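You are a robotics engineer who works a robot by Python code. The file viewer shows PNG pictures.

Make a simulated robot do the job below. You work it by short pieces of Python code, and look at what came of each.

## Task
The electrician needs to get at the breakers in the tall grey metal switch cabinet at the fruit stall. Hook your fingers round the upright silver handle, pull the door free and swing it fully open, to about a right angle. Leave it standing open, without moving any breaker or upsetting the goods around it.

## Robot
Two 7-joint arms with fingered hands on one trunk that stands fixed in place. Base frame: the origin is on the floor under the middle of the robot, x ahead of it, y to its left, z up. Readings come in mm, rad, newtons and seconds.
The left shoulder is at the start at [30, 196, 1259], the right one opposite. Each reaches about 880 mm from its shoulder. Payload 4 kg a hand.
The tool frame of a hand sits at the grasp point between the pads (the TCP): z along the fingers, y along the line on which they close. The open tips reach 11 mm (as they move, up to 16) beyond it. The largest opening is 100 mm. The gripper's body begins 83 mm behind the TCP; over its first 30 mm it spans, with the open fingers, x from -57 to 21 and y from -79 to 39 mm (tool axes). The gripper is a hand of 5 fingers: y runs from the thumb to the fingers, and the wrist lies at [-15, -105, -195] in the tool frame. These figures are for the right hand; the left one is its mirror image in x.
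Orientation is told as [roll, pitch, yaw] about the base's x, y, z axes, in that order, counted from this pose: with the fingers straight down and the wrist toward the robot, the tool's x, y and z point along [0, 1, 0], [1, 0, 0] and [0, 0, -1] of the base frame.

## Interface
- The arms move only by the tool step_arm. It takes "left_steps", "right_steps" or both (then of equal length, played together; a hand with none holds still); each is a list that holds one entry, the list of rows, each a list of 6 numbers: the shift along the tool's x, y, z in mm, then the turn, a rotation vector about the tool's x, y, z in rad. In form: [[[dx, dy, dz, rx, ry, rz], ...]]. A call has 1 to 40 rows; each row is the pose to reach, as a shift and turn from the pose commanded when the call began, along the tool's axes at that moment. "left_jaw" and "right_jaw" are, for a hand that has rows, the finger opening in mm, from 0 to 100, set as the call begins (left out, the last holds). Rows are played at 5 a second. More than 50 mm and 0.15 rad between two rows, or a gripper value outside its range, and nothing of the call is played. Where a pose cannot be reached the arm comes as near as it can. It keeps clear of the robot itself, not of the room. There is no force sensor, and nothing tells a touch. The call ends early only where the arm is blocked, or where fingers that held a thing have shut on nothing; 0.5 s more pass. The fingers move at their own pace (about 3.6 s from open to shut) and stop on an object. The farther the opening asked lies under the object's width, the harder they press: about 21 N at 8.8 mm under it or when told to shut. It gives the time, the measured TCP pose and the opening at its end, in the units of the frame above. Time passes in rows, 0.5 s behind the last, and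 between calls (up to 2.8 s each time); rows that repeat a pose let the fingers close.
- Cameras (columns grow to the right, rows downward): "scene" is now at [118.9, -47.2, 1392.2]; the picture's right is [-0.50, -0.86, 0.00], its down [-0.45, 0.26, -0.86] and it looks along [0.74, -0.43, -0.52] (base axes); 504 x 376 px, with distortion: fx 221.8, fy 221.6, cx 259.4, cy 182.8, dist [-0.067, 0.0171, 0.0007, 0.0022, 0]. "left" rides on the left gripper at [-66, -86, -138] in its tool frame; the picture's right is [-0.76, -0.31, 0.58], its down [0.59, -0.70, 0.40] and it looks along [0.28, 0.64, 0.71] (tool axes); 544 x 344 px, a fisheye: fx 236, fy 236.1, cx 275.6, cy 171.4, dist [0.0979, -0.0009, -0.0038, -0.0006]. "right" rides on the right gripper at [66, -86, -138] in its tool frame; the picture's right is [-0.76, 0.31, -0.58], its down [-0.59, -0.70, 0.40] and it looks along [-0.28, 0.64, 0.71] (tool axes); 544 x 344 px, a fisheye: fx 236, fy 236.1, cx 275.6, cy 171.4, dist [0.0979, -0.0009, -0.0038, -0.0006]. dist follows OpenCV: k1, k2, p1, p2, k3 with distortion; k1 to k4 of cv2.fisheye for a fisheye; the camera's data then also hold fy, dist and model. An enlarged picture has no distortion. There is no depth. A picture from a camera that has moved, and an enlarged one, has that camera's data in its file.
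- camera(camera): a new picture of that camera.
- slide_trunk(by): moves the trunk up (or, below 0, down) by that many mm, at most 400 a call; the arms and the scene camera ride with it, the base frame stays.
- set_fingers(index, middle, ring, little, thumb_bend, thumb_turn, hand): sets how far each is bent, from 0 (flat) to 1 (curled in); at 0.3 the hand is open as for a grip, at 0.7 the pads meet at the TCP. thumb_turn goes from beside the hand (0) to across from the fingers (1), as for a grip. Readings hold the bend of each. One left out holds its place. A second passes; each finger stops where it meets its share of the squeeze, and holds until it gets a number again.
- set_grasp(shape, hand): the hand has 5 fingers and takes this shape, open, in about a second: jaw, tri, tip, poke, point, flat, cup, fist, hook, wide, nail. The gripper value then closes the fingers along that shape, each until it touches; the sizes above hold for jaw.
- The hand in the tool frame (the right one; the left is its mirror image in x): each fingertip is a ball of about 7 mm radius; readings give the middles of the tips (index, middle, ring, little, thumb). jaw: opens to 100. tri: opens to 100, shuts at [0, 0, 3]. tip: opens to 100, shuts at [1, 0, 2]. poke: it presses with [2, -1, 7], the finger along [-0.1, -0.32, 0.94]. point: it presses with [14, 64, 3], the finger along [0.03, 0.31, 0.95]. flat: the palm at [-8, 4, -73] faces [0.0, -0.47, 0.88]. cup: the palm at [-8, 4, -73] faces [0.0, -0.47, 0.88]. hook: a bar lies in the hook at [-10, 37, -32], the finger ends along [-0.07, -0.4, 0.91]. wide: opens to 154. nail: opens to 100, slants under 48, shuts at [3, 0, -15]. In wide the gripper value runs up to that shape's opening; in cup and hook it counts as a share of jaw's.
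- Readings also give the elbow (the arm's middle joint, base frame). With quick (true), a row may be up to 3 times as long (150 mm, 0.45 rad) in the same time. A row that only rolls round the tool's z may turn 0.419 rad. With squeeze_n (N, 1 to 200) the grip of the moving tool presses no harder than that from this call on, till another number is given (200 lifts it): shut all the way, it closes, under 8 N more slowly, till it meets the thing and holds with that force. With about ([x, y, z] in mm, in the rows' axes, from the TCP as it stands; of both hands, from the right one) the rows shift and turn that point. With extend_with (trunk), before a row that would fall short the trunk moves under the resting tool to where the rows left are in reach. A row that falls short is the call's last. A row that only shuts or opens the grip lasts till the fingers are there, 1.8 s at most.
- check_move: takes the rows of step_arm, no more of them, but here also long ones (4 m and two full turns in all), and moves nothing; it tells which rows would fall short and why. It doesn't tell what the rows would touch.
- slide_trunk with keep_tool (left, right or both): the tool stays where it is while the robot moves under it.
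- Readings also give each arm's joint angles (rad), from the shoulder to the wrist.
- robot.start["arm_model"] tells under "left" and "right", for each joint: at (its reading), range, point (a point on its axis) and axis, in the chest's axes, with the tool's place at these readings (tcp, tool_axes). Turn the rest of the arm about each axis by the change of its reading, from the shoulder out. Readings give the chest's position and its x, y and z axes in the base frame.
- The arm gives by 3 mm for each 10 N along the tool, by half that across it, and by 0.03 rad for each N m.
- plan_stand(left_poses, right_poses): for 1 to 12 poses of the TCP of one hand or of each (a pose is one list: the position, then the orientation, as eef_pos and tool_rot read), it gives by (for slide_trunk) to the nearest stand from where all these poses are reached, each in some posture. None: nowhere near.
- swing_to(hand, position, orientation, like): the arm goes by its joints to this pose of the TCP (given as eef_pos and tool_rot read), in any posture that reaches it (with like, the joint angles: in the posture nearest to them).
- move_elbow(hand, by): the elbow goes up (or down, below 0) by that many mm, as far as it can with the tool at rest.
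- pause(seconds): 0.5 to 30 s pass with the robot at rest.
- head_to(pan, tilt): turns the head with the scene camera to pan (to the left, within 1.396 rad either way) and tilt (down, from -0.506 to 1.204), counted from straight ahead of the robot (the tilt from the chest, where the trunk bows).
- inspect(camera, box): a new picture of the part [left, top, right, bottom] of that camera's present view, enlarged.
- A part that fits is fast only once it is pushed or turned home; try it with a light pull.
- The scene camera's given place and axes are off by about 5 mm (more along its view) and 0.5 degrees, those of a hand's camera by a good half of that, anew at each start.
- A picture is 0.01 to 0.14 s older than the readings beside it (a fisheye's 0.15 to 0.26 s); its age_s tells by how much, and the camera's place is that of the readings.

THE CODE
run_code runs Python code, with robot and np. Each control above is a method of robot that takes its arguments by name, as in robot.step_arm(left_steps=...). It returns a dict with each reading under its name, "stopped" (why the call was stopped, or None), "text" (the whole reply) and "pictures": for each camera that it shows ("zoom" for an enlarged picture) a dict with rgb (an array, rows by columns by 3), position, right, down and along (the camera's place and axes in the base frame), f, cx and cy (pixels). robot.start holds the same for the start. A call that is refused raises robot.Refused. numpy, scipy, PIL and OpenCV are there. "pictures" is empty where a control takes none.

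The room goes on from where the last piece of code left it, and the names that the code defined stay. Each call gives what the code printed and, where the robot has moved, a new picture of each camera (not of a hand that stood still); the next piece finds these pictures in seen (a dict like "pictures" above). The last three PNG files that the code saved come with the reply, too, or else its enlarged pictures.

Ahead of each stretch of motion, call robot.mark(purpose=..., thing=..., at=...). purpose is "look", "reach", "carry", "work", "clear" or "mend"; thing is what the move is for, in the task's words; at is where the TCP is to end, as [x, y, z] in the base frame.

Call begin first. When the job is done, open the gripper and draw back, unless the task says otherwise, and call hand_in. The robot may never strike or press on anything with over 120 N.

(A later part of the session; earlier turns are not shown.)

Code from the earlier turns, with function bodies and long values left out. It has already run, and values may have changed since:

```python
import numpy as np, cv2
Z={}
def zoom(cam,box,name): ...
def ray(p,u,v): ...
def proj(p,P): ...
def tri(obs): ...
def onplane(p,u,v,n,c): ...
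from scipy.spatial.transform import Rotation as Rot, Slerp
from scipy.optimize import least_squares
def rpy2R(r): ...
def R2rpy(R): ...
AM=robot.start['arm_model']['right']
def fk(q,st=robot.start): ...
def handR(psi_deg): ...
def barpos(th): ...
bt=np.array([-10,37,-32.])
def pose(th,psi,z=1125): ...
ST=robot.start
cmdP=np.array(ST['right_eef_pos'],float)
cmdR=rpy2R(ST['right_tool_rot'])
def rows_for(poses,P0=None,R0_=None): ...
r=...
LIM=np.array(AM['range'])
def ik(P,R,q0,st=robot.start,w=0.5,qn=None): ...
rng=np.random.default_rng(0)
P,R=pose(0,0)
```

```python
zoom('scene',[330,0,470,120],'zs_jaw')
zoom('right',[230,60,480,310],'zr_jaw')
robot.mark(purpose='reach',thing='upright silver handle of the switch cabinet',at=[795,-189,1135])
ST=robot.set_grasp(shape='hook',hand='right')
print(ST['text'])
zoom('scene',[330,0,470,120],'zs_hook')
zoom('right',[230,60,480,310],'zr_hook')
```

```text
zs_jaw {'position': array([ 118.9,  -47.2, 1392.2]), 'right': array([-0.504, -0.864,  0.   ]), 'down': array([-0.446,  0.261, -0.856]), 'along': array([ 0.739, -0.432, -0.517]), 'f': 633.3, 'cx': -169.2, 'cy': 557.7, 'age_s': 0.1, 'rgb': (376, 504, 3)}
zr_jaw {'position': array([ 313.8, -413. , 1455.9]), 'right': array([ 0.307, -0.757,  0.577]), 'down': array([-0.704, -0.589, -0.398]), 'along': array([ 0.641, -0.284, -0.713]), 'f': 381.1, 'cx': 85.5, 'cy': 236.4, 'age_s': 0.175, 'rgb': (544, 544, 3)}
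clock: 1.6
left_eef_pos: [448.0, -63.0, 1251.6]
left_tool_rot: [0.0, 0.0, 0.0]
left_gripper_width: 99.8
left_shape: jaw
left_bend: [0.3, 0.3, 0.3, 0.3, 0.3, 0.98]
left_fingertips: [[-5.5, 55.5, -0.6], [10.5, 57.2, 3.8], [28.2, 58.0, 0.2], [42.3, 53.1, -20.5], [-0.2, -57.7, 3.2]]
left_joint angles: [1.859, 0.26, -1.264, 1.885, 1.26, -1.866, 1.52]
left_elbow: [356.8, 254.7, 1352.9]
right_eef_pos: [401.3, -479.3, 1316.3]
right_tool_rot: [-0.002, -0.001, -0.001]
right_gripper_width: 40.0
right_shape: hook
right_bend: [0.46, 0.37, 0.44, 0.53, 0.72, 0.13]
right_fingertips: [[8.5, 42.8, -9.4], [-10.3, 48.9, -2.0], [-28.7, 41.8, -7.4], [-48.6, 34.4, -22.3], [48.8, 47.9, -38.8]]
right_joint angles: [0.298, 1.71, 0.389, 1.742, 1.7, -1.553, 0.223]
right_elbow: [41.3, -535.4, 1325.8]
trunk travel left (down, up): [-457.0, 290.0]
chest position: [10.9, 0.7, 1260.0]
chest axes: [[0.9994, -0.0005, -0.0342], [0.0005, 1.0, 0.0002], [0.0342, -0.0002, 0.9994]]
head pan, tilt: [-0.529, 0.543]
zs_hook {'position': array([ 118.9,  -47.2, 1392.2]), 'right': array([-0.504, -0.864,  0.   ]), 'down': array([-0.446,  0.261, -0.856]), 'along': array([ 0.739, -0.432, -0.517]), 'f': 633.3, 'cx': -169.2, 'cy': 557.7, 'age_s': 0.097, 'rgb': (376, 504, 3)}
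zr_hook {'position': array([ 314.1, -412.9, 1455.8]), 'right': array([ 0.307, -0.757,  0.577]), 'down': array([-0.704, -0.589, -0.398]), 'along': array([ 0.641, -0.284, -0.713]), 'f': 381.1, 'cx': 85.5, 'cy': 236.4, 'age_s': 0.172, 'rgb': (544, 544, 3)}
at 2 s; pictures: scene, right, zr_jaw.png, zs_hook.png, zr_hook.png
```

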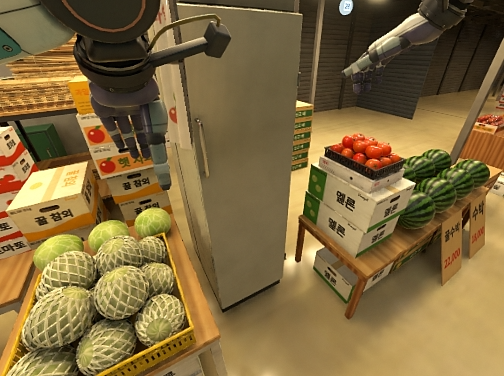

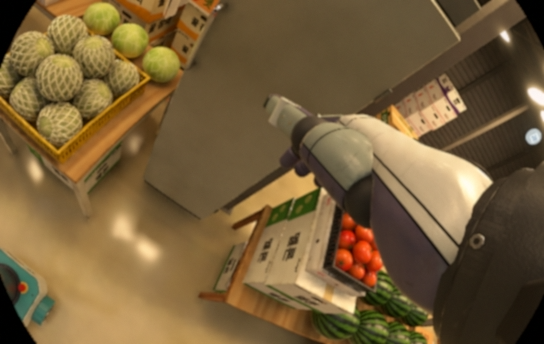

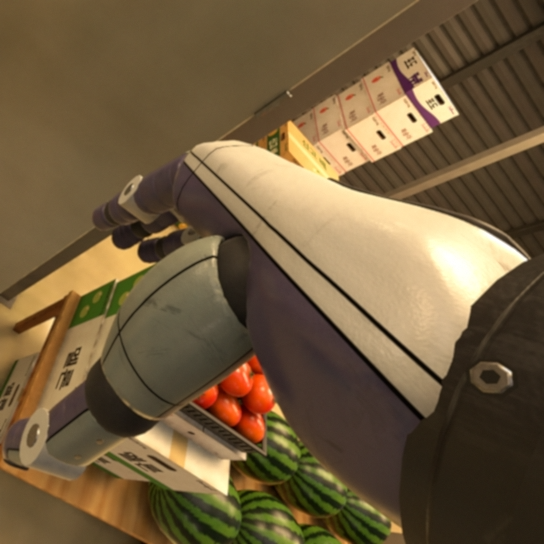

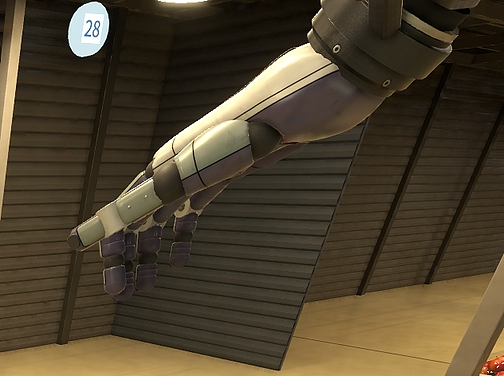

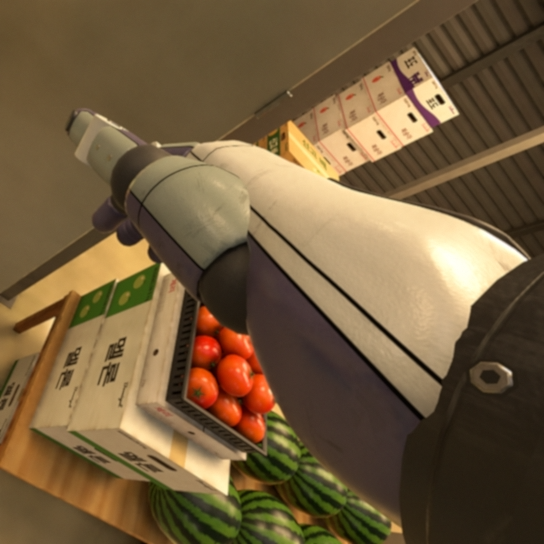

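```python
import copy
def handR(psi,al=12.): return Rot.from_euler('yz',[-al,psi],degrees=True).as_matrix()@rpy2R([np.pi/2,0,np.radians(-23.7)])
RN=handR(0)
tips=np.array(ST['right_fingertips'])
print('tips in level hand frame\n',tips@RN.T,'\nbar',RN@bt,'wrist',RN@np.array([-15,-105,-195]),'cam',RN@np.array([66,-86,-138]))
ZT=1110.
def pose(th,psi,b=(14,-39),z=None):
    R=handR(psi);a=np.radians(psi);c,s=np.cos(a),np.sin(a)
    return np.r_[barpos(th)-np.array([c*b[0]-s*b[1],s*b[0]+c*b[1]]),ZT if z is None else z],R
st2=dict(ST);st2['chest position']=[10.9,0.7,1140]
Pp,Rp=pose(0,0);Pp=Pp+[-55,-48,0]
qn=np.array([0.9,0.45,-0.45,1.3,1.8,-0.4,0.4])
qp,e=ik(Pp,Rp,qn,st2);print(Pp,qp,e,fk(qp,st2)[2][3])
qa=np.array(ST['right_joint angles'])
for s in np.linspace(0,1,11):
    p,r,pt=fk(qa+(qp-qa)*s,st2);print(round(s,1),p.round(),(p+r@tips[1]).round(),'elbow',pt[3].round(),'cam',(p+r@np.array([66,-86,-138])).round())
q=qp
for th,psi in [(0,0),(10,3),(20,6),(30,8),(45,8),(60,5),(75,0),(85,-4),(92,-7)]:
    q,e=ik(*pose(th,psi),q,st2);print(th,q,round(e,1),fk(q,st2)[2][3].round(),fk(q,st2)[2][5].round())
```

```text
tips in level hand frame
 [[ 32.871 -25.811  15.677]
 [ 45.153 -21.487  -0.933]
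 [ 40.496 -23.577 -20.733]
 [ 32.147 -34.246 -42.853]
 [ 17.501 -54.781  53.61 ]] 
bar [ 22.637 -44.173  -5.412] wrist [-167.592 -136.35   -50.958] cam [-145.005  -91.794   36.653]
[ 747. -242. 1110.] [ 0.895  0.553 -0.297  1.169  1.907 -0.51   0.327] 0.0007997760315276561 [ 274.35  -368.074  968.365]
0.0 [ 400. -478. 1197.] [ 449. -488. 1199.] elbow [  42. -534. 1204.] cam [ 314. -412. 1336.]
0.1 [ 429. -481. 1178.] [ 478. -492. 1183.] elbow [  52. -538. 1166.] cam [ 331. -440. 1318.]
0.2 [ 461. -479. 1161.] [ 509. -491. 1167.] elbow [  66. -538. 1128.] cam [ 351. -463. 1296.]
0.3 [ 496. -472. 1145.] [ 543. -486. 1153.] elbow [  85. -532. 1093.] cam [ 375. -478. 1272.]
0.4 [ 532. -459. 1132.] [ 578. -476. 1140.] elbow [ 108. -522. 1061.] cam [ 402. -485. 1247.]
0.5 [ 570. -440. 1120.] [ 615. -459. 1128.] elbow [ 133. -507. 1033.] cam [ 434. -484. 1222.]
0.6 [ 608. -415. 1111.] [ 653. -435. 1118.] elbow [ 161. -487. 1010.] cam [ 467. -473. 1199.]
0.7 [ 646. -383. 1105.] [ 691. -404. 1111.] elbow [ 190. -463.  991.] cam [ 502. -452. 1179.]
0.8 [ 683. -343. 1103.] [ 728. -365. 1107.] elbow [ 219. -434.  978.] cam [ 538. -421. 1163.]
0.9 [ 717. -296. 1104.] [ 762. -318. 1106.] elbow [ 247. -403.  971.] cam [ 571. -382. 1152.]
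1.0 [ 747. -242. 1110.] [ 792. -263. 1109.] elbow [ 274. -368.  968.] cam [ 602. -334. 1147.]
0 [ 1.063  0.365 -0.296  0.872  1.916 -0.537  0.139] 0.0 [ 323. -310.  998.] [ 634. -330. 1059.]
10 [ 0.858  0.568 -0.346  1.281  1.885 -0.473  0.405] 0.0 [ 266. -371.  960.] [ 568. -352. 1059.]
20 [ 0.67   0.726 -0.259  1.532  1.945 -0.487  0.482] 0.0 [ 210. -417.  946.] [ 506. -385. 1059.]
30 [ 0.452  0.828 -0.063  1.693  2.048 -0.555  0.47 ] 0.0 [ 153. -447.  939.] [ 447. -427. 1059.]
45 [ 0.131  0.853  0.339  1.791  2.155 -0.74   0.438] 0.0 [  80. -461.  925.] [ 366. -500. 1059.]
60 [-0.032  0.836  0.658  1.71   2.229 -0.954  0.397] 0.0 [  40. -463.  922.] [ 301. -583. 1059.]
75 [-0.044  0.894  0.816  1.456  2.28  -1.132  0.314] 0.0 [  36. -477.  941.] [ 259. -671. 1059.]
85 [ 0.036  0.989  0.81   1.183  2.303 -1.23   0.218] 0.0 [  51. -494.  969.] [ 246. -730. 1059.]
92 [ 0.186  1.082  0.709  0.914  2.316 -1.304  0.12 ] 0.0 [  75. -508. 1001.] [ 244. -771. 1059.]
at 2 s; pictures: none, as the robot has not moved
```

```python
robot.mark(purpose='reach',thing='upright silver handle of the switch cabinet',at=[float(x) for x in Pp.round()])
ST=robot.slide_trunk(by=-120)
print(ST['text'])
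qp,e=ik(Pp,Rp,qn,ST);print(qp,e)
qa=np.array(ST['right_joint angles'])
xs=[(lambda o:(o[0]+o[1]@tips[1]))(fk(qa+(qp-qa)*s,ST)) for s in np.linspace(0,1,11)]
print(np.array(xs).round())
if ST['stopped'] is None and e<1 and max(x[0] for x in xs)<800:
    ST=robot.swing_to(hand='right',position=[float(x) for x in Pp],orientation=[float(x) for x in R2rpy(Rp)],like=[float(x) for x in qp])
    print(ST['text']);cmdP,cmdR=Pp.copy(),Rp.copy()
```

```text
clock: 3.7
left_eef_pos: [446.5, -62.7, 1132.3]
left_tool_rot: [0.0, 0.0, 0.002]
left_gripper_width: 99.8
left_shape: jaw
left_bend: [0.3, 0.3, 0.3, 0.3, 0.3, 0.98]
left_fingertips: [[-5.5, 55.5, -0.6], [10.5, 57.2, 3.8], [28.2, 58.0, 0.2], [42.3, 53.1, -20.5], [-0.2, -57.7, 3.2]]
left_joint angles: [1.82, 0.215, -1.134, 1.932, 1.196, -2.011, 1.525]
left_elbow: [379.5, 241.2, 1204.7]
right_eef_pos: [400.1, -479.0, 1198.1]
right_tool_rot: [-0.002, -0.001, 0.001]
right_gripper_width: 39.9
right_shape: hook
right_bend: [0.48, 0.41, 0.47, 0.58, 0.7, 0.14]
right_fingertips: [[7.1, 41.5, -9.0], [-10.6, 44.4, -3.0], [-28.1, 39.4, -9.1], [-48.3, 28.7, -23.4], [50.1, 47.4, -39.3]]
right_joint angles: [0.567, 1.669, 0.251, 1.778, 1.681, -1.625, 0.23]
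right_elbow: [54.1, -536.9, 1187.3]
trunk travel left (down, up): [-337.0, 410.0]
chest position: [29.1, -0.8, 1139.3]
chest axes: [[0.9954, 0.0001, -0.0955], [-0.0001, 1.0, -0.0001], [0.0955, 0.0001, 0.9954]]
head pan, tilt: [-0.529, 0.543]
[ 0.904  0.603 -0.311  1.278  1.879 -0.467  0.412] 0.0002807143501770512
[[ 449. -490. 1201.]
 [ 486. -481. 1185.]
 [ 523. -470. 1172.]
 [ 560. -455. 1161.]
 [ 597. -439. 1152.]
 [ 633. -419. 1143.]
 [ 668. -397. 1136.]
 [ 702. -370. 1128.]
 [ 735. -339. 1121.]
 [ 765. -304. 1115.]
 [ 792. -263. 1109.]]
Traceback (most recent call last):
  File "code13", line 10, in <module>
    ST=robot.swing_to(hand='right',position=[float(x) for x in Pp],orientation=[float(x) for x in R2rpy(Rp)],like=[float(x) for x in qp])
Refused: it found no way there; nothing moved
at 4 s; pictures: scene, right, left
```

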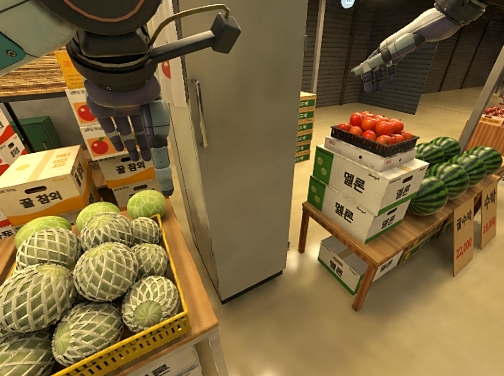

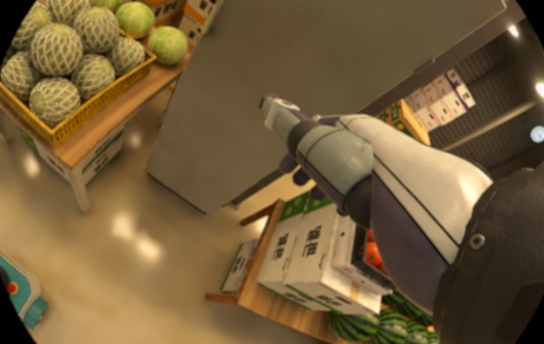

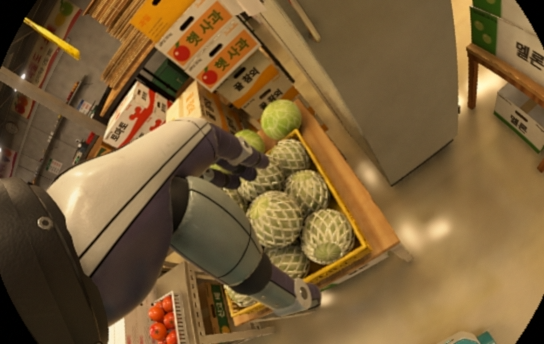

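```python
cmdP=np.array(ST['right_eef_pos'],float);cmdR=rpy2R(ST['right_tool_rot'])
S1=dict(seen)
tips=np.array(ST['right_fingertips'])
for al in (12,16,20): print(al,tips@handR(0,al).T)
path=[fk(qa+(qp-qa)*s,ST)[:2] for s in np.linspace(0,1,17)[1:]]
def orth(R):
    U,_,V=np.linalg.svd(R);return U@V
path=[(p,orth(r)) for p,r in path]
print(robot.check_move(right_steps=[rows_for(path)])['text'])
print(robot.check_move(right_steps=[rows_for([(Pp,Rp)])])['text'])
sw=[pose(*a) for a in [(0,0),(10,3),(20,6),(30,8),(45,8),(60,5),(75,0),(85,-4),(92,-7)]]
print(robot.check_move(right_steps=[rows_for(path+sw)])['text'])
print(robot.check_move(right_steps=[rows_for([(Pp,Rp)]+sw)])['text'])
print(robot.plan_stand(right_poses=[list(Pp)+list(R2rpy(Rp))])['text'])
```

```text
12 [[ 32.155 -24.922  14.093]
 [ 40.791 -20.593  -2.166]
 [ 37.553 -24.169 -20.746]
 [ 26.547 -32.962 -43.736]
 [ 16.586 -55.038  54.745]]
16 [[ 31.094 -24.922  16.302]
 [ 40.843 -20.593   0.684]
 [ 38.909 -24.169 -18.075]
 [ 29.534 -32.962 -41.778]
 [ 12.727 -55.038  55.768]]
20 [[ 29.881 -24.922  18.431]
 [ 40.696 -20.593   3.532]
 [ 40.075 -24.169 -15.317]
 [ 32.376 -32.962 -39.616]
 [  8.806 -55.038  56.52 ]]
every row is in reach
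right fingertips at the last pose, as now bent (base frame): [[779.0, -267.0, 1124.0], [788.0, -264.0, 1108.0], [784.0, -267.0, 1089.0], [774.0, -275.0, 1066.0], [764.0, -298.0, 1164.0]]
right hand would fall short: row 1 (row 1: joint 1, 5 at its end (1 is at the shoulder); short by 109.0 mm and 0.436 rad; another posture of the arm reaches the last pose; with extend_with the robot looks for a place from which the rows are in reach)
right fingertips at the last pose, as now bent (base frame): [[779.0, -267.0, 1124.0], [788.0, -264.0, 1108.0], [784.0, -267.0, 1089.0], [774.0, -275.0, 1066.0], [764.0, -298.0, 1164.0]]
every row is in reach
right fingertips at the last pose, as now bent (base frame): [[455.0, -685.0, 1124.0], [465.0, -682.0, 1108.0], [461.0, -684.0, 1088.0], [449.0, -692.0, 1066.0], [437.0, -713.0, 1164.0]]
right hand would fall short: row 1, 2, 3, 4, 5, 6, 7, 8, 9 (row 1: joint 1, 5 at its end (1 is at the shoulder); short by 109.0 mm and 0.436 rad; another posture of the arm reaches the last pose; with extend_with the robot looks for a place from which the rows are in reach)
right fingertips at the last pose, as now bent (base frame): [[455.0, -685.0, 1124.0], [465.0, -682.0, 1108.0], [461.0, -684.0, 1088.0], [449.0, -692.0, 1066.0], [437.0, -713.0, 1164.0]]
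by: -200.0
at 4 s; pictures: scene
```

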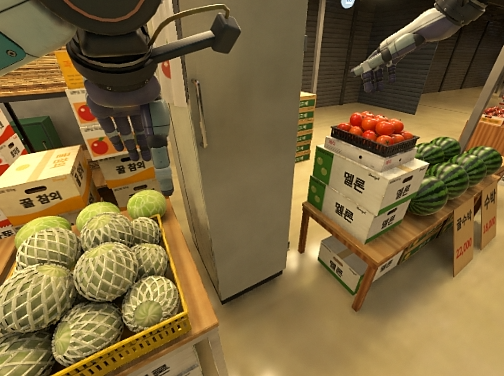

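```python
def handR(psi,al=16.): return Rot.from_euler('yz',[-al,psi],degrees=True).as_matrix()@rpy2R([np.pi/2,0,np.radians(-23.7)])
ZT=1105.
Pp,Rp=pose(0,0);Pp=Pp+[-50,-45,0]
qp,e=ik(Pp,Rp,qn,ST)
N=16
ss=np.linspace(0,1,N+1)[1:];ss=0.5*ss+0.5*(3*ss**2-2*ss**3)
off=cmdP-fk(qa,ST)[0]
path=[(fk(qa+(qp-qa)*s,ST)[0]+off*(1-s),orth(fk(qa+(qp-qa)*s,ST)[1])) for s in ss];path[-1]=(Pp,Rp)
def steps(path):
    pr=[(cmdP,cmdR)]+list(path)
    return max(np.linalg.norm(b[0]-a[0]) for a,b in zip(pr,pr[1:])),max(Rot.from_matrix(a[1].T@b[1]).magnitude() for a,b in zip(pr,pr[1:]))
def show(r):
    print({k:r[k] for k in r if k.startswith('right') or k in('stopped','clock','chest position')})
def play(path,**kw):
    global ST,cmdP,cmdR
    ST=robot.step_arm(right_steps=[rows_for(path)],**kw)
    show(ST)
    if ST['stopped'] is None: cmdP,cmdR=path[-1][0].copy(),path[-1][1].copy()
    else: print(ST['text']);cmdP=np.array(ST['right_eef_pos'],float);cmdR=rpy2R(ST['right_tool_rot'])
    print('err',np.array(ST['right_eef_pos'])-path[-1][0],Rot.from_matrix(rpy2R(ST['right_tool_rot'])@path[-1][1].T).as_rotvec())
    return ST
sw=[pose(*a) for a in [(0,0),(10,3),(20,6),(30,8),(45,8),(60,5),(75,0),(85,-4),(92,-7)]]
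c=robot.check_move(right_steps=[rows_for(path+sw)])['text'];print(steps(path),c)
if c.startswith('every row'):
    robot.mark(purpose='reach',thing='upright silver handle of the switch cabinet',at=[float(x) for x in Pp.round()])
    play(path)
```

```text
(np.float64(34.59200463020358), 0.1406312316958139) every row is in reach
right fingertips at the last pose, as now bent (base frame): [[454.0, -684.0, 1121.0], [465.0, -682.0, 1105.0], [462.0, -685.0, 1086.0], [452.0, -692.0, 1063.0], [433.0, -713.0, 1160.0]]
{'stopped': None, 'clock': 7.4, 'right_eef_pos': [754.8, -241.3, 1103.9], 'right_tool_rot': [1.684, -0.254, -0.429], 'right_gripper_width': 39.9, 'right_shape': 'hook', 'right_bend': [0.48, 0.41, 0.47, 0.58, 0.7, 0.14], 'right_fingertips': [[7.1, 41.5, -9.0], [-10.6, 44.4, -3.0], [-28.1, 39.4, -9.1], [-48.3, 28.7, -23.4], [50.1, 47.4, -39.3]], 'right_joint angles': [0.883, 0.436, -0.084, 1.208, 1.784, -0.604, 0.255], 'right_elbow': [291.5, -336.9, 938.1], "right joints allow a turn about the tool's z of": [1.745, -0.873], 'chest position': [29.1, 0.2, 1139.2]}
err [ 2.8 -2.3 -1.1] [-0.001  0.002 -0.001]
at 7 s; pictures: scene, right
```

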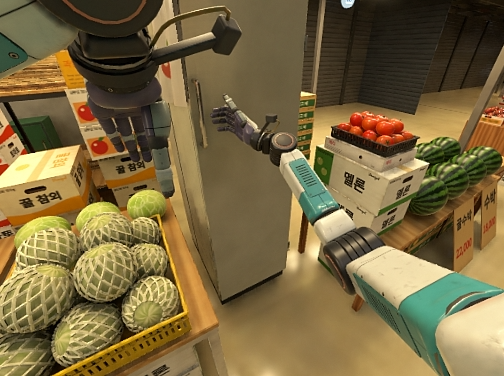

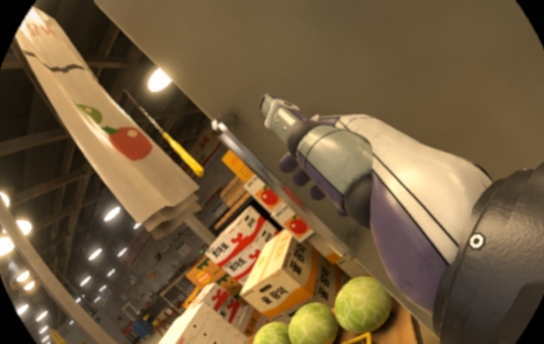

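```python
zoom('scene',[178,70,268,160],'zs_2')
zoom('right',[195,95,375,275],'zr_2')
zoom('left',[275,0,375,75],'zl_2')
```

```text
zs_2 {'position': array([ 141.4,  -47.1, 1269.4]), 'right': array([-0.504, -0.864,  0.   ]), 'down': array([-0.446,  0.261, -0.856]), 'along': array([ 0.739, -0.432, -0.517]), 'f': 894.7, 'cx': 403.8, 'cy': 468.3, 'age_s': 0.101, 'rgb': (376, 504, 3)}
zr_2 {'position': array([ 606.7, -332. , 1130. ]), 'right': array([ 0.254, -0.652, -0.714]), 'down': array([-0.302,  0.648, -0.699]), 'along': array([ 0.919,  0.393, -0.032]), 'f': 654.8, 'cx': 241.3, 'cy': 227.7, 'age_s': 0.176, 'rgb': (544, 544, 3)}
zl_2 {'position': array([ 359.8, -129.6, 1269.2]), 'right': array([-0.306, -0.757, -0.577]), 'down': array([-0.702,  0.589, -0.4  ]), 'along': array([ 0.643,  0.283, -0.712]), 'f': 1063.4, 'cx': 3.0, 'cy': 964.0, 'age_s': 0.228, 'rgb': (544, 544, 3)}
at 7 s; pictures: zs_2.png, zr_2.png, zl_2.png
```

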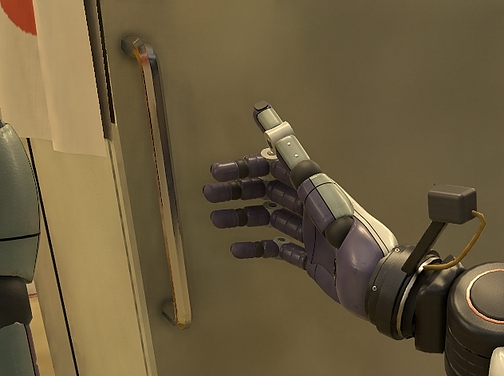

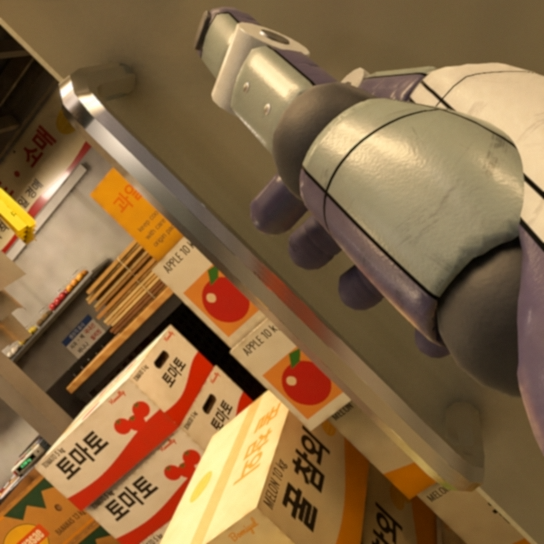

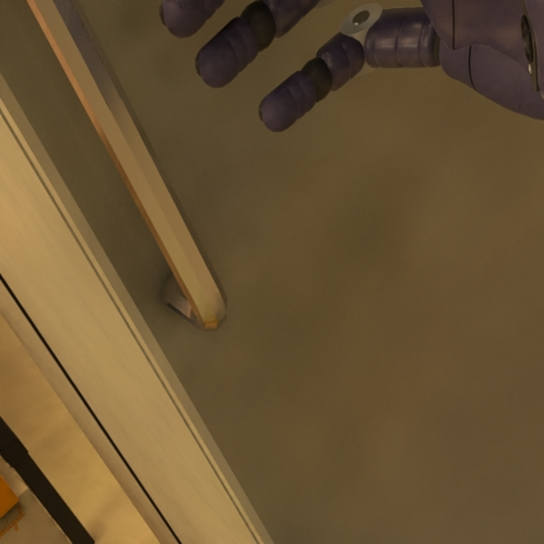

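```python
zoom('right',[195,95,265,165],'zr_2t')
zoom('right',[300,210,370,280],'zr_2b')
zoom('scene',[180,72,240,152],'zs_2h')
r=robot.camera(camera='right');print(r['text'])
```

```text
zr_2t {'position': array([ 606.7, -332. , 1130. ]), 'right': array([ 0.254, -0.652, -0.714]), 'down': array([-0.302,  0.648, -0.699]), 'along': array([ 0.919,  0.393, -0.032]), 'f': 1723.3, 'cx': 621.5, 'cy': 589.6, 'age_s': 0.176, 'rgb': (544, 544, 3)}
zr_2b {'position': array([ 606.7, -332. , 1130. ]), 'right': array([ 0.254, -0.652, -0.714]), 'down': array([-0.302,  0.648, -0.699]), 'along': array([ 0.919,  0.393, -0.032]), 'f': 1599.0, 'cx': -162.4, 'cy': -263.8, 'age_s': 0.176, 'rgb': (544, 544, 3)}
zs_2h {'position': array([ 141.4,  -47.1, 1269.4]), 'right': array([-0.504, -0.864,  0.   ]), 'down': array([-0.446,  0.261, -0.856]), 'along': array([ 0.739, -0.432, -0.517]), 'f': 1005.0, 'cx': 481.1, 'cy': 516.4, 'age_s': 0.101, 'rgb': (376, 504, 3)}
taken
at 7 s; pictures: zr_2t.png, zr_2b.png, zs_2h.png
```

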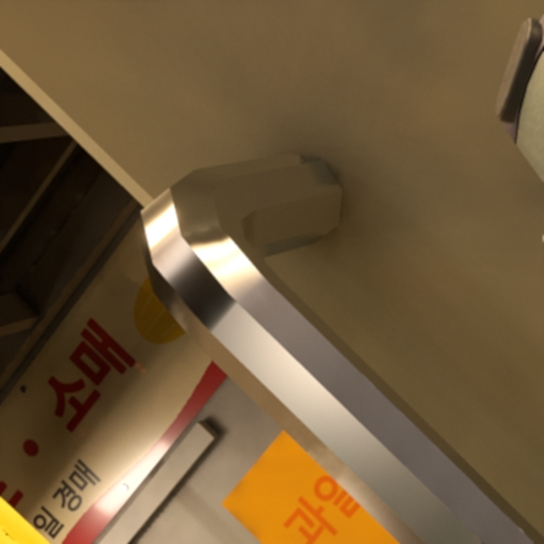

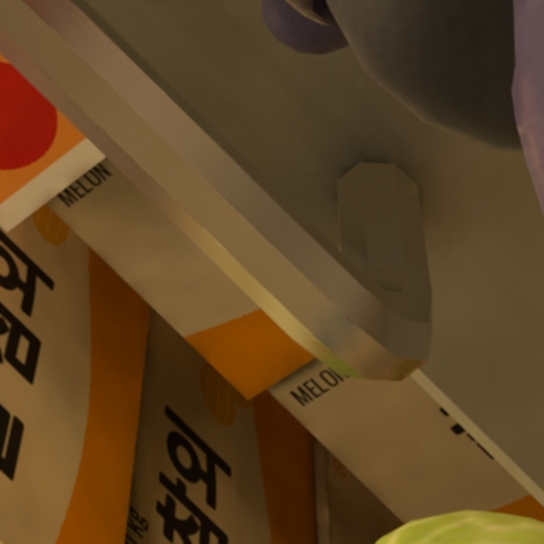

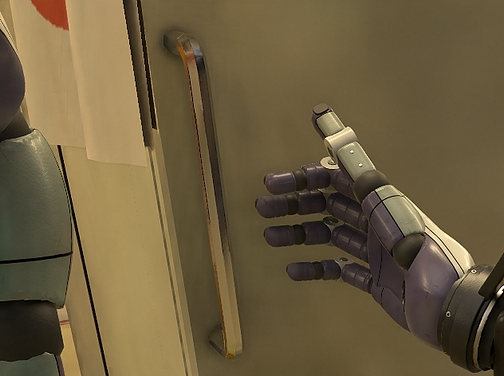

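```python
Pm=np.array(ST['right_eef_pos']);Rm=rpy2R(ST['right_tool_rot']);TW=Pm+tips@Rm.T
for n in ['zs_2','zs_2h','zr_2','zl_2']: print(n,proj(Z[n],TW).round(1).tolist())
def adj(p,d):
    R=np.array([p['right'],p['down'],p['along']]).T
    R2=R@Rot.from_rotvec(d[3:]).as_matrix()
    o={k:v for k,v in p.items()};o['position']=np.array(p['position'])+R@d[:3];o['right'],o['down'],o['along']=R2.T
    return o
ci={'s':0,'l':1,'r':2}
pobs={'tf':[('zs_h',217,68),('zl_h',117,81),('zr_h',395,88),('zs_2h',173,42),('zr_2t',298,198)],
 'bf':[('zs_h',253,304),('zl_h',312,446),('zr_h',253,424),('zs_2h',217,337),('zr_2b',379,199),('zl_2',182,293)],
 'ht':[('zs_hg',246,145),('zr_hg',318,233)],'hb':[('zs_hg',240,228),('zr_hg',187,323)],
 'hl':[('zs_b',350,90),('zr_b',423,305),('zl_b',400,147)],
 'TR':[('zs_tr',241,61),('zr_tr',395,190)],'BR':[('zs_b',340,184),('zr_b',349,349),('zl_b',382,252)],
 'BL':[('zs_b',107,310),('zr_b',62,169),('zl_b',81,437)]}
known=[('zs_2h',273,183,TW[0]),('zs_2h',265,207,TW[1]),('zs_2h',273,236,TW[2]),('zs_2h',295,271,TW[3]),
       ('zl_2',180,17,TW[1]),('zl_2',214,68,TW[2]),('zl_2',276,114,TW[3]),
       ('zr_2',273,211,TW[0]),('zr_2',311,247,TW[1]),('zr_2',359,289,TW[2])]
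edges=[('zr_2t',400,544),('zr_2t',285,432),('zr_2t',544,538),('zr_2t',300,297),('zr_2b',0,52),('zr_2b',260,310),('zr_2b',75,0),('zr_2b',335,255),
       ('zs_2h',200,150),('zs_2h',218,150),('zs_2h',221,320),('zs_2h',238,320),('zl_2',28,0),('zl_2',76,0),('zl_2',168,262),('zl_2',208,262)]
def model(x):
    xd,yh,zt,zb,xb,rb,hx,hy,h1,h2,h3,xr,yr,zT,zB,yl=x[18:]
    return dict(tf=[xd,yh,zt],bf=[xd,yh,zb],ht=[hx,hy,h1],hb=[hx,hy,h2],hl=[hx,hy,h3],TR=[xr,yr,zT],BR=[xr,yr,zB],BL=[xd,yl,zB]),(xb,yh,rb)
def res(x):
    C=x[:18].reshape(3,6);M,(xb,yb,rb)=model(x);r=[]
    cam=lambda n:adj(Z[n],C[ci[n[1]]])
    for k,ob in pobs.items():
        for n,u,v in ob: r+=list((proj(cam(n),M[k])[0]-[u,v])/(0.002*Z[n]['f']))
    for n,u,v,X in known: r+=list((proj(cam(n),X)[0]-[u,v])/3)
    for n,u,v in edges:
        o,d=ray(cam(n),u,v);d=d[:2]/np.linalg.norm(d[:2]);w=np.array([xb,yb])-o[:2]
        r.append((abs(w[0]*d[1]-w[1]*d[0])-rb)/(0.002*np.linalg.norm(w)))
    for i,s in enumerate([1,.6,.6]): r+=list(C[i,:3]/(np.array([3,3,6])*s))+list(C[i,3:]/(0.006*s))
    return np.array(r)
x0=np.r_[np.zeros(18),856,-233,1200,997,816,7,850,-648,1326,1278,316,850,-644,1510,80,-215]
s=least_squares(res,x0,x_scale='jac');X=s.x;CAL=X[:18].reshape(3,6)
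sd=np.sqrt(np.diag(np.linalg.inv(s.jac.T@s.jac)))
print(CAL);print(dict(zip('xd,yh,zt,zb,xb,rb,hx,hy,h1,h2,h3,xr,yr,zT,zB,yl'.split(','),zip(X[18:].round(1).tolist(),sd[18:].round(1).tolist()))));print(s.fun.round(1))
```

```text
zs_2 [[216.4, 169.0], [208.5, 188.8], [216.8, 214.2], [235.6, 246.7], [260.3, 111.2]]
zs_2h [[270.6, 180.2], [261.8, 202.4], [271.1, 230.9], [292.1, 267.5], [320.0, 115.2]]
zr_2 [[274.6, 211.8], [307.8, 247.7], [358.8, 285.3], [436.4, 336.6], [226.7, 39.6]]
zl_2 [[186.3, -32.9], [185.1, 24.4], [220.2, 71.8], [280.5, 121.9], [236.7, -272.6]]
[[ 0.221  0.818  2.691  0.006 -0.005  0.002]
 [ 1.547 -0.064  1.593 -0.001  0.     0.   ]
 [-0.021 -0.474 -0.422 -0.003 -0.001 -0.001]]
{'xd': (856.6, 1.3), 'yh': (-233.3, 0.4), 'zt': (1200.1, 0.6), 'zb': (999.3, 0.8), 'xb': (812.6, 1.1), 'rb': (6.7, 0.2), 'hx': (851.7, 3.4), 'hy': (-648.0, 2.0), 'h1': (1326.2, 1.2), 'h2': (1278.1, 1.4), 'h3': (333.9, 6.2), 'xr': (855.0, 2.5), 'yr': (-645.7, 1.5), 'zT': (1511.7, 1.1), 'zB': (93.1, 5.5), 'yl': (-216.3, 1.9)}
[ 0.   0.  -2.   1.6 -0.8  1.1  0.2 -0.2 -1.  -0.5 -0.4 -0.9 -1.9 -1.1  1.3 -0.7 -0.1  0.8  0.3  1.2 -0.5  0.5 -0.  -0.2  0.1  0.2 -0.2 -0.3  0.1
  0.5 -0.6 -0.3 -0.6 -0.5  0.1  0.1  0.1 -0.2 -0.1  0.1 -0.5  0.5  1.2  0.4 -0.4  0.5  0.3 -0.3 -1.  -1.2  1.  -0.4  0.5  0.7  0.2  0.1  0.6 -0.1
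  0.3  0.5  0.3  0.3  0.8 -0.8  0.4  0.7  0.7  0.3 -0.9  0.2  0.  -1.3  0.2  0.2  0.9  1.3 -0.1  0.8 -0.9 -1.  -1.6 -0.  -0.2 -1.2  0.6 -1.   0.9
 -1.3  0.1  0.3  0.4  1.  -0.8  0.3  0.9 -0.   0.4 -0.4  0.   0.1 -0.  -0.3 -0.1 -0.7 -0.3 -0.3]
at 7 s; pictures: none, as the robot has not moved
```

```python
B0=np.array([812.6,-233.3]);H=np.array([852.5,-648.])
def cz(n): return adj(Z[n],CAL[ci[n[1]]])
def intool(n,u,v,x):
    W=onplane(cz(n),u,v,Rm[:,0],Rm[:,0]@Pm+x);return (Rm.T@(W-Pm)).round(1),(W-Pm).round(1)
def t2(obs):
    W,e=tri([(cz(n),u,v) for n,u,v in obs]);return (Rm.T@(W-Pm)).round(1),(W-Pm).round(1),e
print('index PIP disc',t2([('zs_2h',328,163),('zr_2',352,82)]))
print('thumb IP disc',t2([('zs_2h',345,133),('zr_2',275,38)]))
print('thumb MCP ball',t2([('zs_2h',371,187),('zr_2',335,145)]))
print('thumb CMC ball',t2([('zs_2h',410,248),('zr_2',512,320)]))
for nm,u,v,x in [('idx DIP',300,181,8),('mid DIP',292,204,-10.6),('mid PIP',326,201,-10.6),('ring DIP',299,235,-28),('ring PIP',331,232,-28),('lit DIP',318,270,-47),('lit PIP',343,270,-46)]:
    print(nm,intool('zs_2h',u,v,x))
print(intool('zl_2',318,76,-47),intool('zl_2',365,45,-46),intool('zl_2',258,24,-28))
zoom('scene',[205,90,255,140],'zs_2f')
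```

```text
index PIP disc (array([ 14.8,  64.7, -42.9]), array([ 36.3, -65.3,  25.8]), [1.0, 1.0])
thumb IP disc (array([ 43.9,  43. , -52.4]), array([  5.5, -65.2,  47.3]), [1.0, 1.0])
thumb MCP ball (array([ 28.9,   4.9, -69. ]), array([-30.4, -65.1,  21.5]), [0.7, 0.7])
thumb CMC ball (array([  9.9, -31.1, -93.3]), array([-66.2, -72.9,  -8.5]), [0.7, 0.7])
idx DIP (array([  8. ,  47.9, -25. ]), array([ 30.3, -42.2,  17. ]))
mid DIP (array([-10.6,  51.5, -19.8]), array([ 40.6, -38.9,   0.6]))
mid PIP (array([-10.6,  59.2, -42.1]), array([ 38.7, -62.4,   0.1]))
ring DIP (array([-28. ,  42.7, -24.8]), array([ 35.6, -39.9, -18.9]))
ring PIP (array([-28. ,  49.6, -46. ]), array([ 33.5, -62.1, -19.5]))
lit DIP (array([-47. ,  31.4, -38. ]), array([ 25.8, -47.5, -41.5]))
lit PIP (array([-46. ,  31.8, -54.8]), array([ 19.4, -63. , -42.2]))
(array([-47. ,  34.1, -39.1]), array([ 27.7, -49.6, -40.9])) (array([-46. ,  34.3, -55.4]), array([ 21.3, -64.6, -41.7])) (array([-28.,  46., -25.]), array([ 38.5, -41.5, -18.1]))
zs_2f {'position': array([ 141.4,  -47.1, 1269.4]), 'right': array([-0.504, -0.864,  0.   ]), 'down': array([-0.446,  0.261, -0.856]), 'along': array([ 0.739, -0.432, -0.517]), 'f': 1617.8, 'cx': 470.3, 'cy': 689.6, 'age_s': 0.101, 'rgb': (376, 504, 3)}
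at 7 s; pictures: zs_2f.png
```

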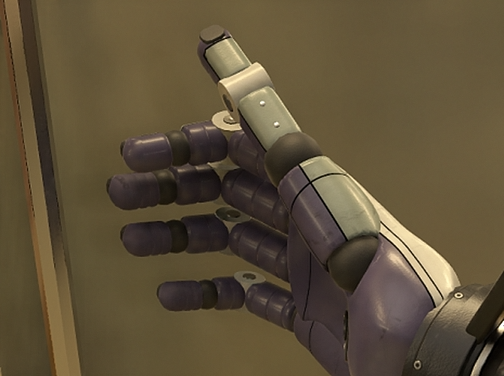

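```python
cmdP=np.array(ST['right_eef_pos'],float);cmdR=rpy2R(ST['right_tool_rot'])
Pg,Rg=pose(0,0,b=(12.5,-39.5));print(Pg)
pts_=[[765,-241],[778,-241],[790,-239.5],[797.5,-234],[Pg[0],-226],[Pg[0],-216],[Pg[0],-206],[Pg[0],-198],Pg[:2]]
path=[(np.array([p[0],p[1],ZT]),Rg) for p in pts_]
robot.mark(purpose='reach',thing='upright silver handle of the switch cabinet',at=[float(x) for x in Pg.round()])
play(path)
zoom('scene',[180,72,250,152],'zs_3')
zoom('right',[215,70,395,250],'zr_3')
zoom('left',[275,0,355,60],'zl_3')
```

```text
[ 800.1 -193.8 1105. ]
{'stopped': None, 'clock': 10.1, 'right_eef_pos': [798.8, -193.6, 1105.1], 'right_tool_rot': [1.687, -0.253, -0.426], 'right_gripper_width': 39.9, 'right_shape': 'hook', 'right_bend': [0.48, 0.41, 0.47, 0.58, 0.7, 0.14], 'right_fingertips': [[7.1, 41.5, -9.0], [-10.6, 44.4, -3.0], [-28.1, 39.4, -9.1], [-48.3, 28.7, -23.4], [50.1, 47.4, -39.3]], 'right_joint angles': [1.011, 0.316, -0.127, 1.018, 1.789, -0.576, 0.134], 'right_elbow': [325.3, -298.0, 962.2], "right joints allow a turn about the tool's z of": [1.571, -0.524], 'chest position': [27.9, -0.4, 1139.5]}
err [-1.3  0.2  0.1] [0.002 0.001 0.003]
zs_3 {'position': array([ 141.2,  -47. , 1270.2]), 'right': array([-0.504, -0.864,  0.   ]), 'down': array([-0.447,  0.26 , -0.856]), 'along': array([ 0.74 , -0.431, -0.517]), 'f': 1005.0, 'cx': 458.4, 'cy': 516.4, 'age_s': 0.097, 'rgb': (376, 504, 3)}
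zr_3 {'position': array([ 649.3, -285.8, 1133.2]), 'right': array([ 0.255, -0.65 , -0.716]), 'down': array([-0.306,  0.648, -0.698]), 'along': array([ 0.917,  0.397, -0.034]), 'f': 643.6, 'cx': 177.6, 'cy': 309.1, 'age_s': 0.172, 'rgb': (544, 544, 3)}
zl_3 {'position': array([ 359.6, -129.6, 1268.9]), 'right': array([-0.307, -0.757, -0.577]), 'down': array([-0.702,  0.589, -0.4  ]), 'along': array([ 0.643,  0.283, -0.712]), 'f': 1355.4, 'cx': 3.9, 'cy': 1191.7, 'age_s': 0.223, 'rgb': (544, 544, 3)}
at 10 s; pictures: scene, right, zs_3.png, zr_3.png, zl_3.png
```

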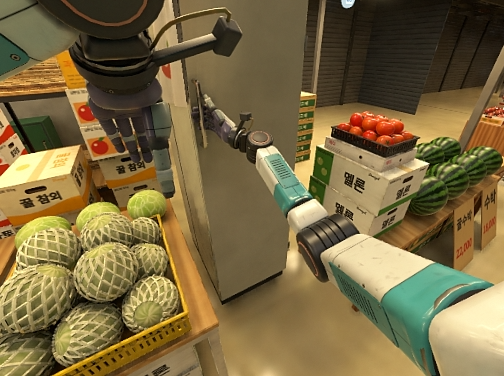

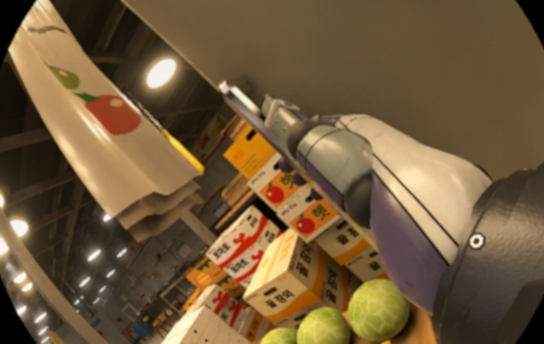

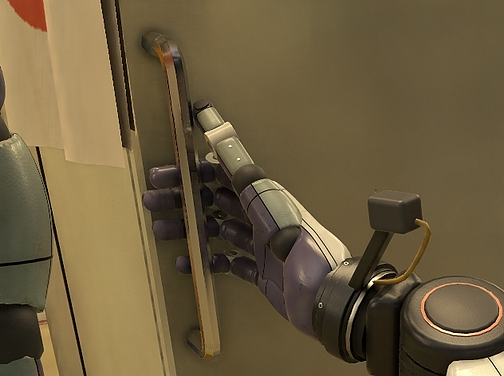

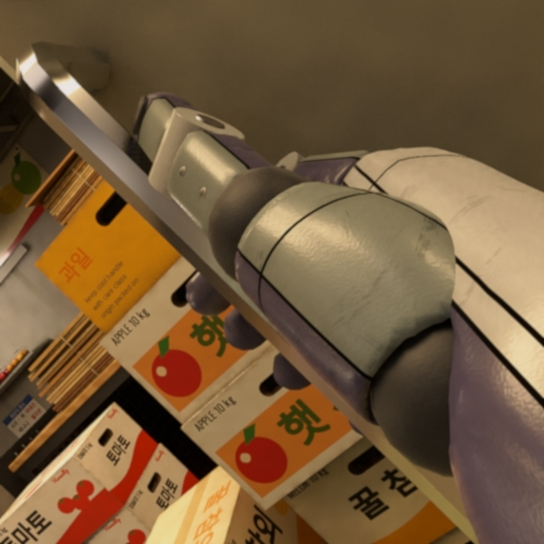

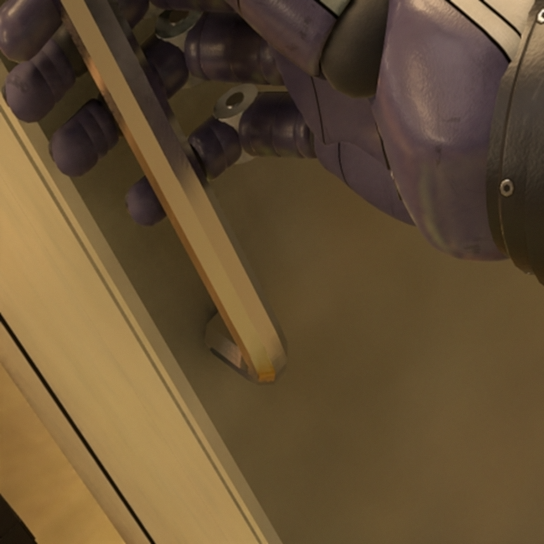

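```python
robot.mark(purpose='work',thing='hook the fingers round the silver handle',at=[float(x) for x in Pg.round()])
play([(Pg,Rg)],right_jaw=50)
def lev():
    Pm=np.array(ST['right_eef_pos']);Rm=rpy2R(ST['right_tool_rot']);t=np.array(ST['right_fingertips'])
    print('tips level frame\n',(t@handR(0).T).round(1),'\nworld\n',(Pm+t@Rm.T).round(1))
lev()
zoom('scene',[180,72,250,152],'zs_4')
zoom('right',[215,70,395,250],'zr_4')
zoom('left',[275,0,355,60],'zl_4')
```

```text
{'stopped': None, 'clock': 11.6, 'right_eef_pos': [799.0, -191.5, 1106.7], 'right_tool_rot': [1.687, -0.257, -0.421], 'right_gripper_width': 26.1, 'right_shape': 'hook', 'right_bend': [0.63, 0.74, 0.73, 0.71, 0.73, 0.13], 'right_fingertips': [[7.3, 28.9, -12.2], [-11.5, 12.3, -13.9], [-26.6, 11.6, -18.0], [-45.8, 18.1, -25.6], [45.4, 49.5, -39.6]], 'right_joint angles': [1.019, 0.311, -0.122, 1.004, 1.798, -0.588, 0.119], 'right_elbow': [329.3, -301.0, 965.7], "right joints allow a turn about the tool's z of": [1.571, -0.524], 'chest position': [30.8, 0.8, 1138.7]}
err [-1.1  2.3  1.7] [ 0.001 -0.002  0.008]
tips level frame
 [[ 18.7 -22.8  13. ]
 [  8.6 -17.7  -9.5]
 [ 10.6 -21.1 -24.6]
 [ 18.7 -30.7 -42.3]
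 [ 15.8 -56.2  51.7]] 
world
 [[ 817.9 -214.1 1119.7]
 [ 807.8 -209.1 1097.2]
 [ 809.8 -212.5 1082.1]
 [ 818.  -222.  1064.4]
 [ 815.1 -247.6 1158.5]]
zs_4 {'position': array([ 142.3,  -46.8, 1270.1]), 'right': array([-0.504, -0.864,  0.001]), 'down': array([-0.447,  0.26 , -0.856]), 'along': array([ 0.739, -0.432, -0.517]), 'f': 1005.0, 'cx': 458.4, 'cy': 516.4, 'age_s': 0.094, 'rgb': (376, 504, 3)}
zr_4 {'position': array([ 652. , -283.3, 1132. ]), 'right': array([ 0.262, -0.65 , -0.713]), 'down': array([-0.306,  0.645, -0.7  ]), 'along': array([ 0.915,  0.402, -0.03 ]), 'f': 643.6, 'cx': 177.6, 'cy': 309.1, 'age_s': 0.169, 'rgb': (544, 544, 3)}
zl_4 {'position': array([ 362. , -129.9, 1269. ]), 'right': array([-0.309, -0.756, -0.577]), 'down': array([-0.704,  0.59 , -0.396]), 'along': array([ 0.64 ,  0.284, -0.714]), 'f': 1355.4, 'cx': 3.9, 'cy': 1191.7, 'age_s': 0.221, 'rgb': (544, 544, 3)}
at 12 s; pictures: scene, right, zs_4.png, zr_4.png, zl_4.png
```

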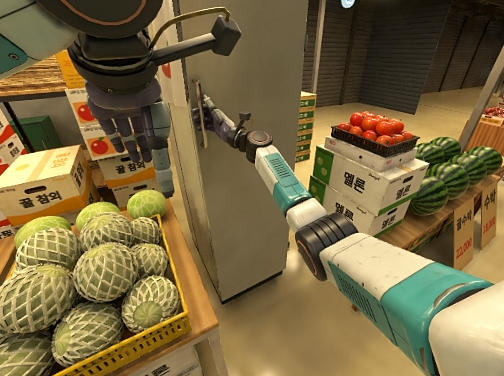

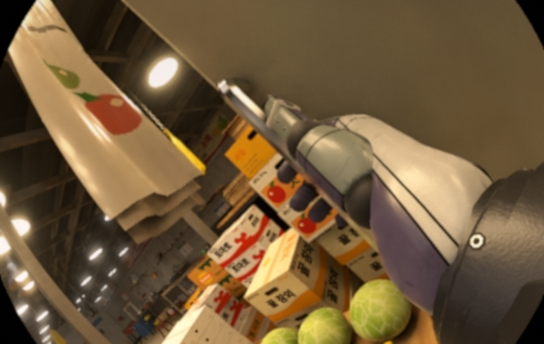

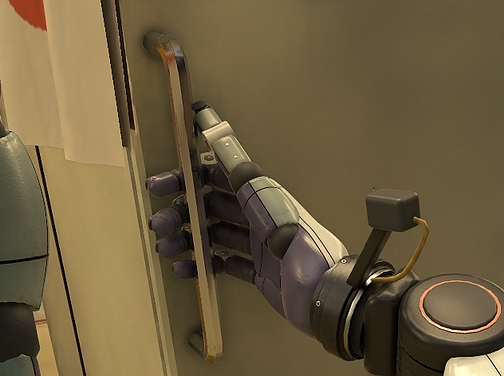

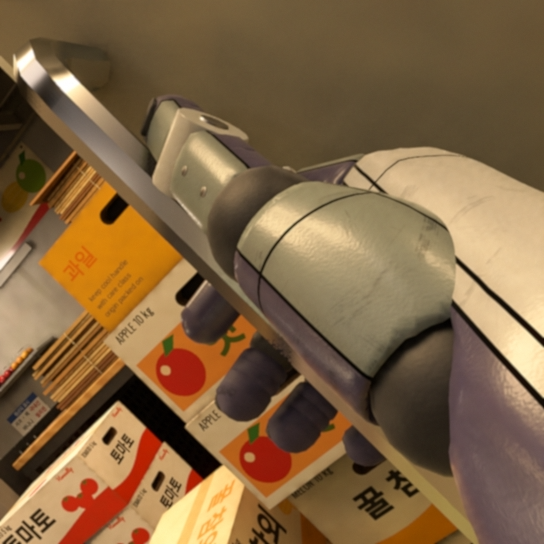

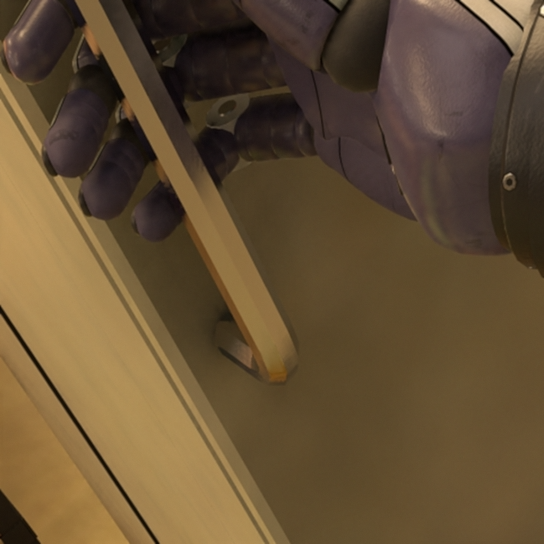

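```python
ths=[0.6,1.4,2.4,3.6,5,7,9.5,12.5,16,19.5,23,26,28.5,30]
path=[pose(t,0,b=(12.5-3.5*min(1,t/30),-39.5)) for t in ths]
rest=[pose(t,-8*(t-30)/61,b=(8,-39)) for t in np.linspace(35,91,14)]
c=robot.check_move(right_steps=[rows_for(path+rest)])['text'];print(steps(path),c)
def barin():
    pass
if c.startswith('every row'):
    robot.mark(purpose='work',thing='pull the cabinet door free by its handle',at=[float(x) for x in path[-1][0].round()])
    play(path);lev()
    u,v=proj(robot.camera(camera='scene')['pictures']['scene'],np.r_[barpos(30),1100])[0]
    zoom('scene',[int(u-50),int(v-60),int(u+70),int(v+60)],'zs_5')
    zoom('right',[195,60,395,260],'zr_5')
```

```text
(np.float64(25.081634902317756), 0.0) every row is in reach
right fingertips at the last pose, as now bent (base frame): [[448.0, -678.0, 1117.0], [440.0, -673.0, 1095.0], [442.0, -675.0, 1079.0], [447.0, -685.0, 1062.0], [441.0, -712.0, 1156.0]]
{'stopped': None, 'clock': 14.9, 'right_eef_pos': [599.7, -271.5, 1103.1], 'right_tool_rot': [1.698, -0.24, -0.429], 'right_gripper_width': 19.9, 'right_shape': 'hook', 'right_bend': [0.76, 0.73, 0.75, 0.78, 0.72, 0.13], 'right_fingertips': [[7.5, 11.9, -17.9], [-10.7, 13.1, -13.4], [-26.9, 8.9, -17.7], [-44.0, 4.9, -31.6], [49.5, 49.3, -40.1]], 'right_joint angles': [0.382, 0.724, 0.068, 1.833, 1.777, -0.452, 0.611], 'right_elbow': [148.5, -424.2, 901.6], "right joints allow a turn about the tool's z of": [3.142, -2.967], 'chest position': [29.2, -0.7, 1140.4]}
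err [-1.896 -2.191 -1.9  ] [0.017 0.009 0.002]
tips level frame
 [[  1.5 -21.2   8.2]
 [  9.3 -17.5  -8.5]
 [  8.4 -19.8 -25.6]
 [  4.2 -30.9 -44.6]
 [ 14.3 -56.5  55.6]] 
world
 [[ 601.3 -292.8 1110.9]
 [ 609.  -288.9 1094.3]
 [ 607.9 -290.8 1077.1]
 [ 603.6 -301.6 1058. ]
 [ 614.6 -328.9 1157.6]]
zs_5 {'position': array([ 141.8,  -48.4, 1270.4]), 'right': array([-0.504, -0.864, -0.001]), 'down': array([-0.447,  0.261, -0.856]), 'along': array([ 0.739, -0.431, -0.518]), 'f': 679.3, 'cx': 238.1, 'cy': 357.2, 'age_s': 0.089, 'rgb': (376, 504, 3)}
zr_5 {'position': array([ 453. , -364.1, 1130. ]), 'right': array([ 0.251, -0.638, -0.728]), 'down': array([-0.31 ,  0.659, -0.685]), 'along': array([ 0.917,  0.398, -0.032]), 'f': 573.9, 'cx': 214.4, 'cy': 305.8, 'age_s': 0.197, 'rgb': (544, 544, 3)}
at 15 s; pictures: scene, right, zs_5.png, zr_5.png
```

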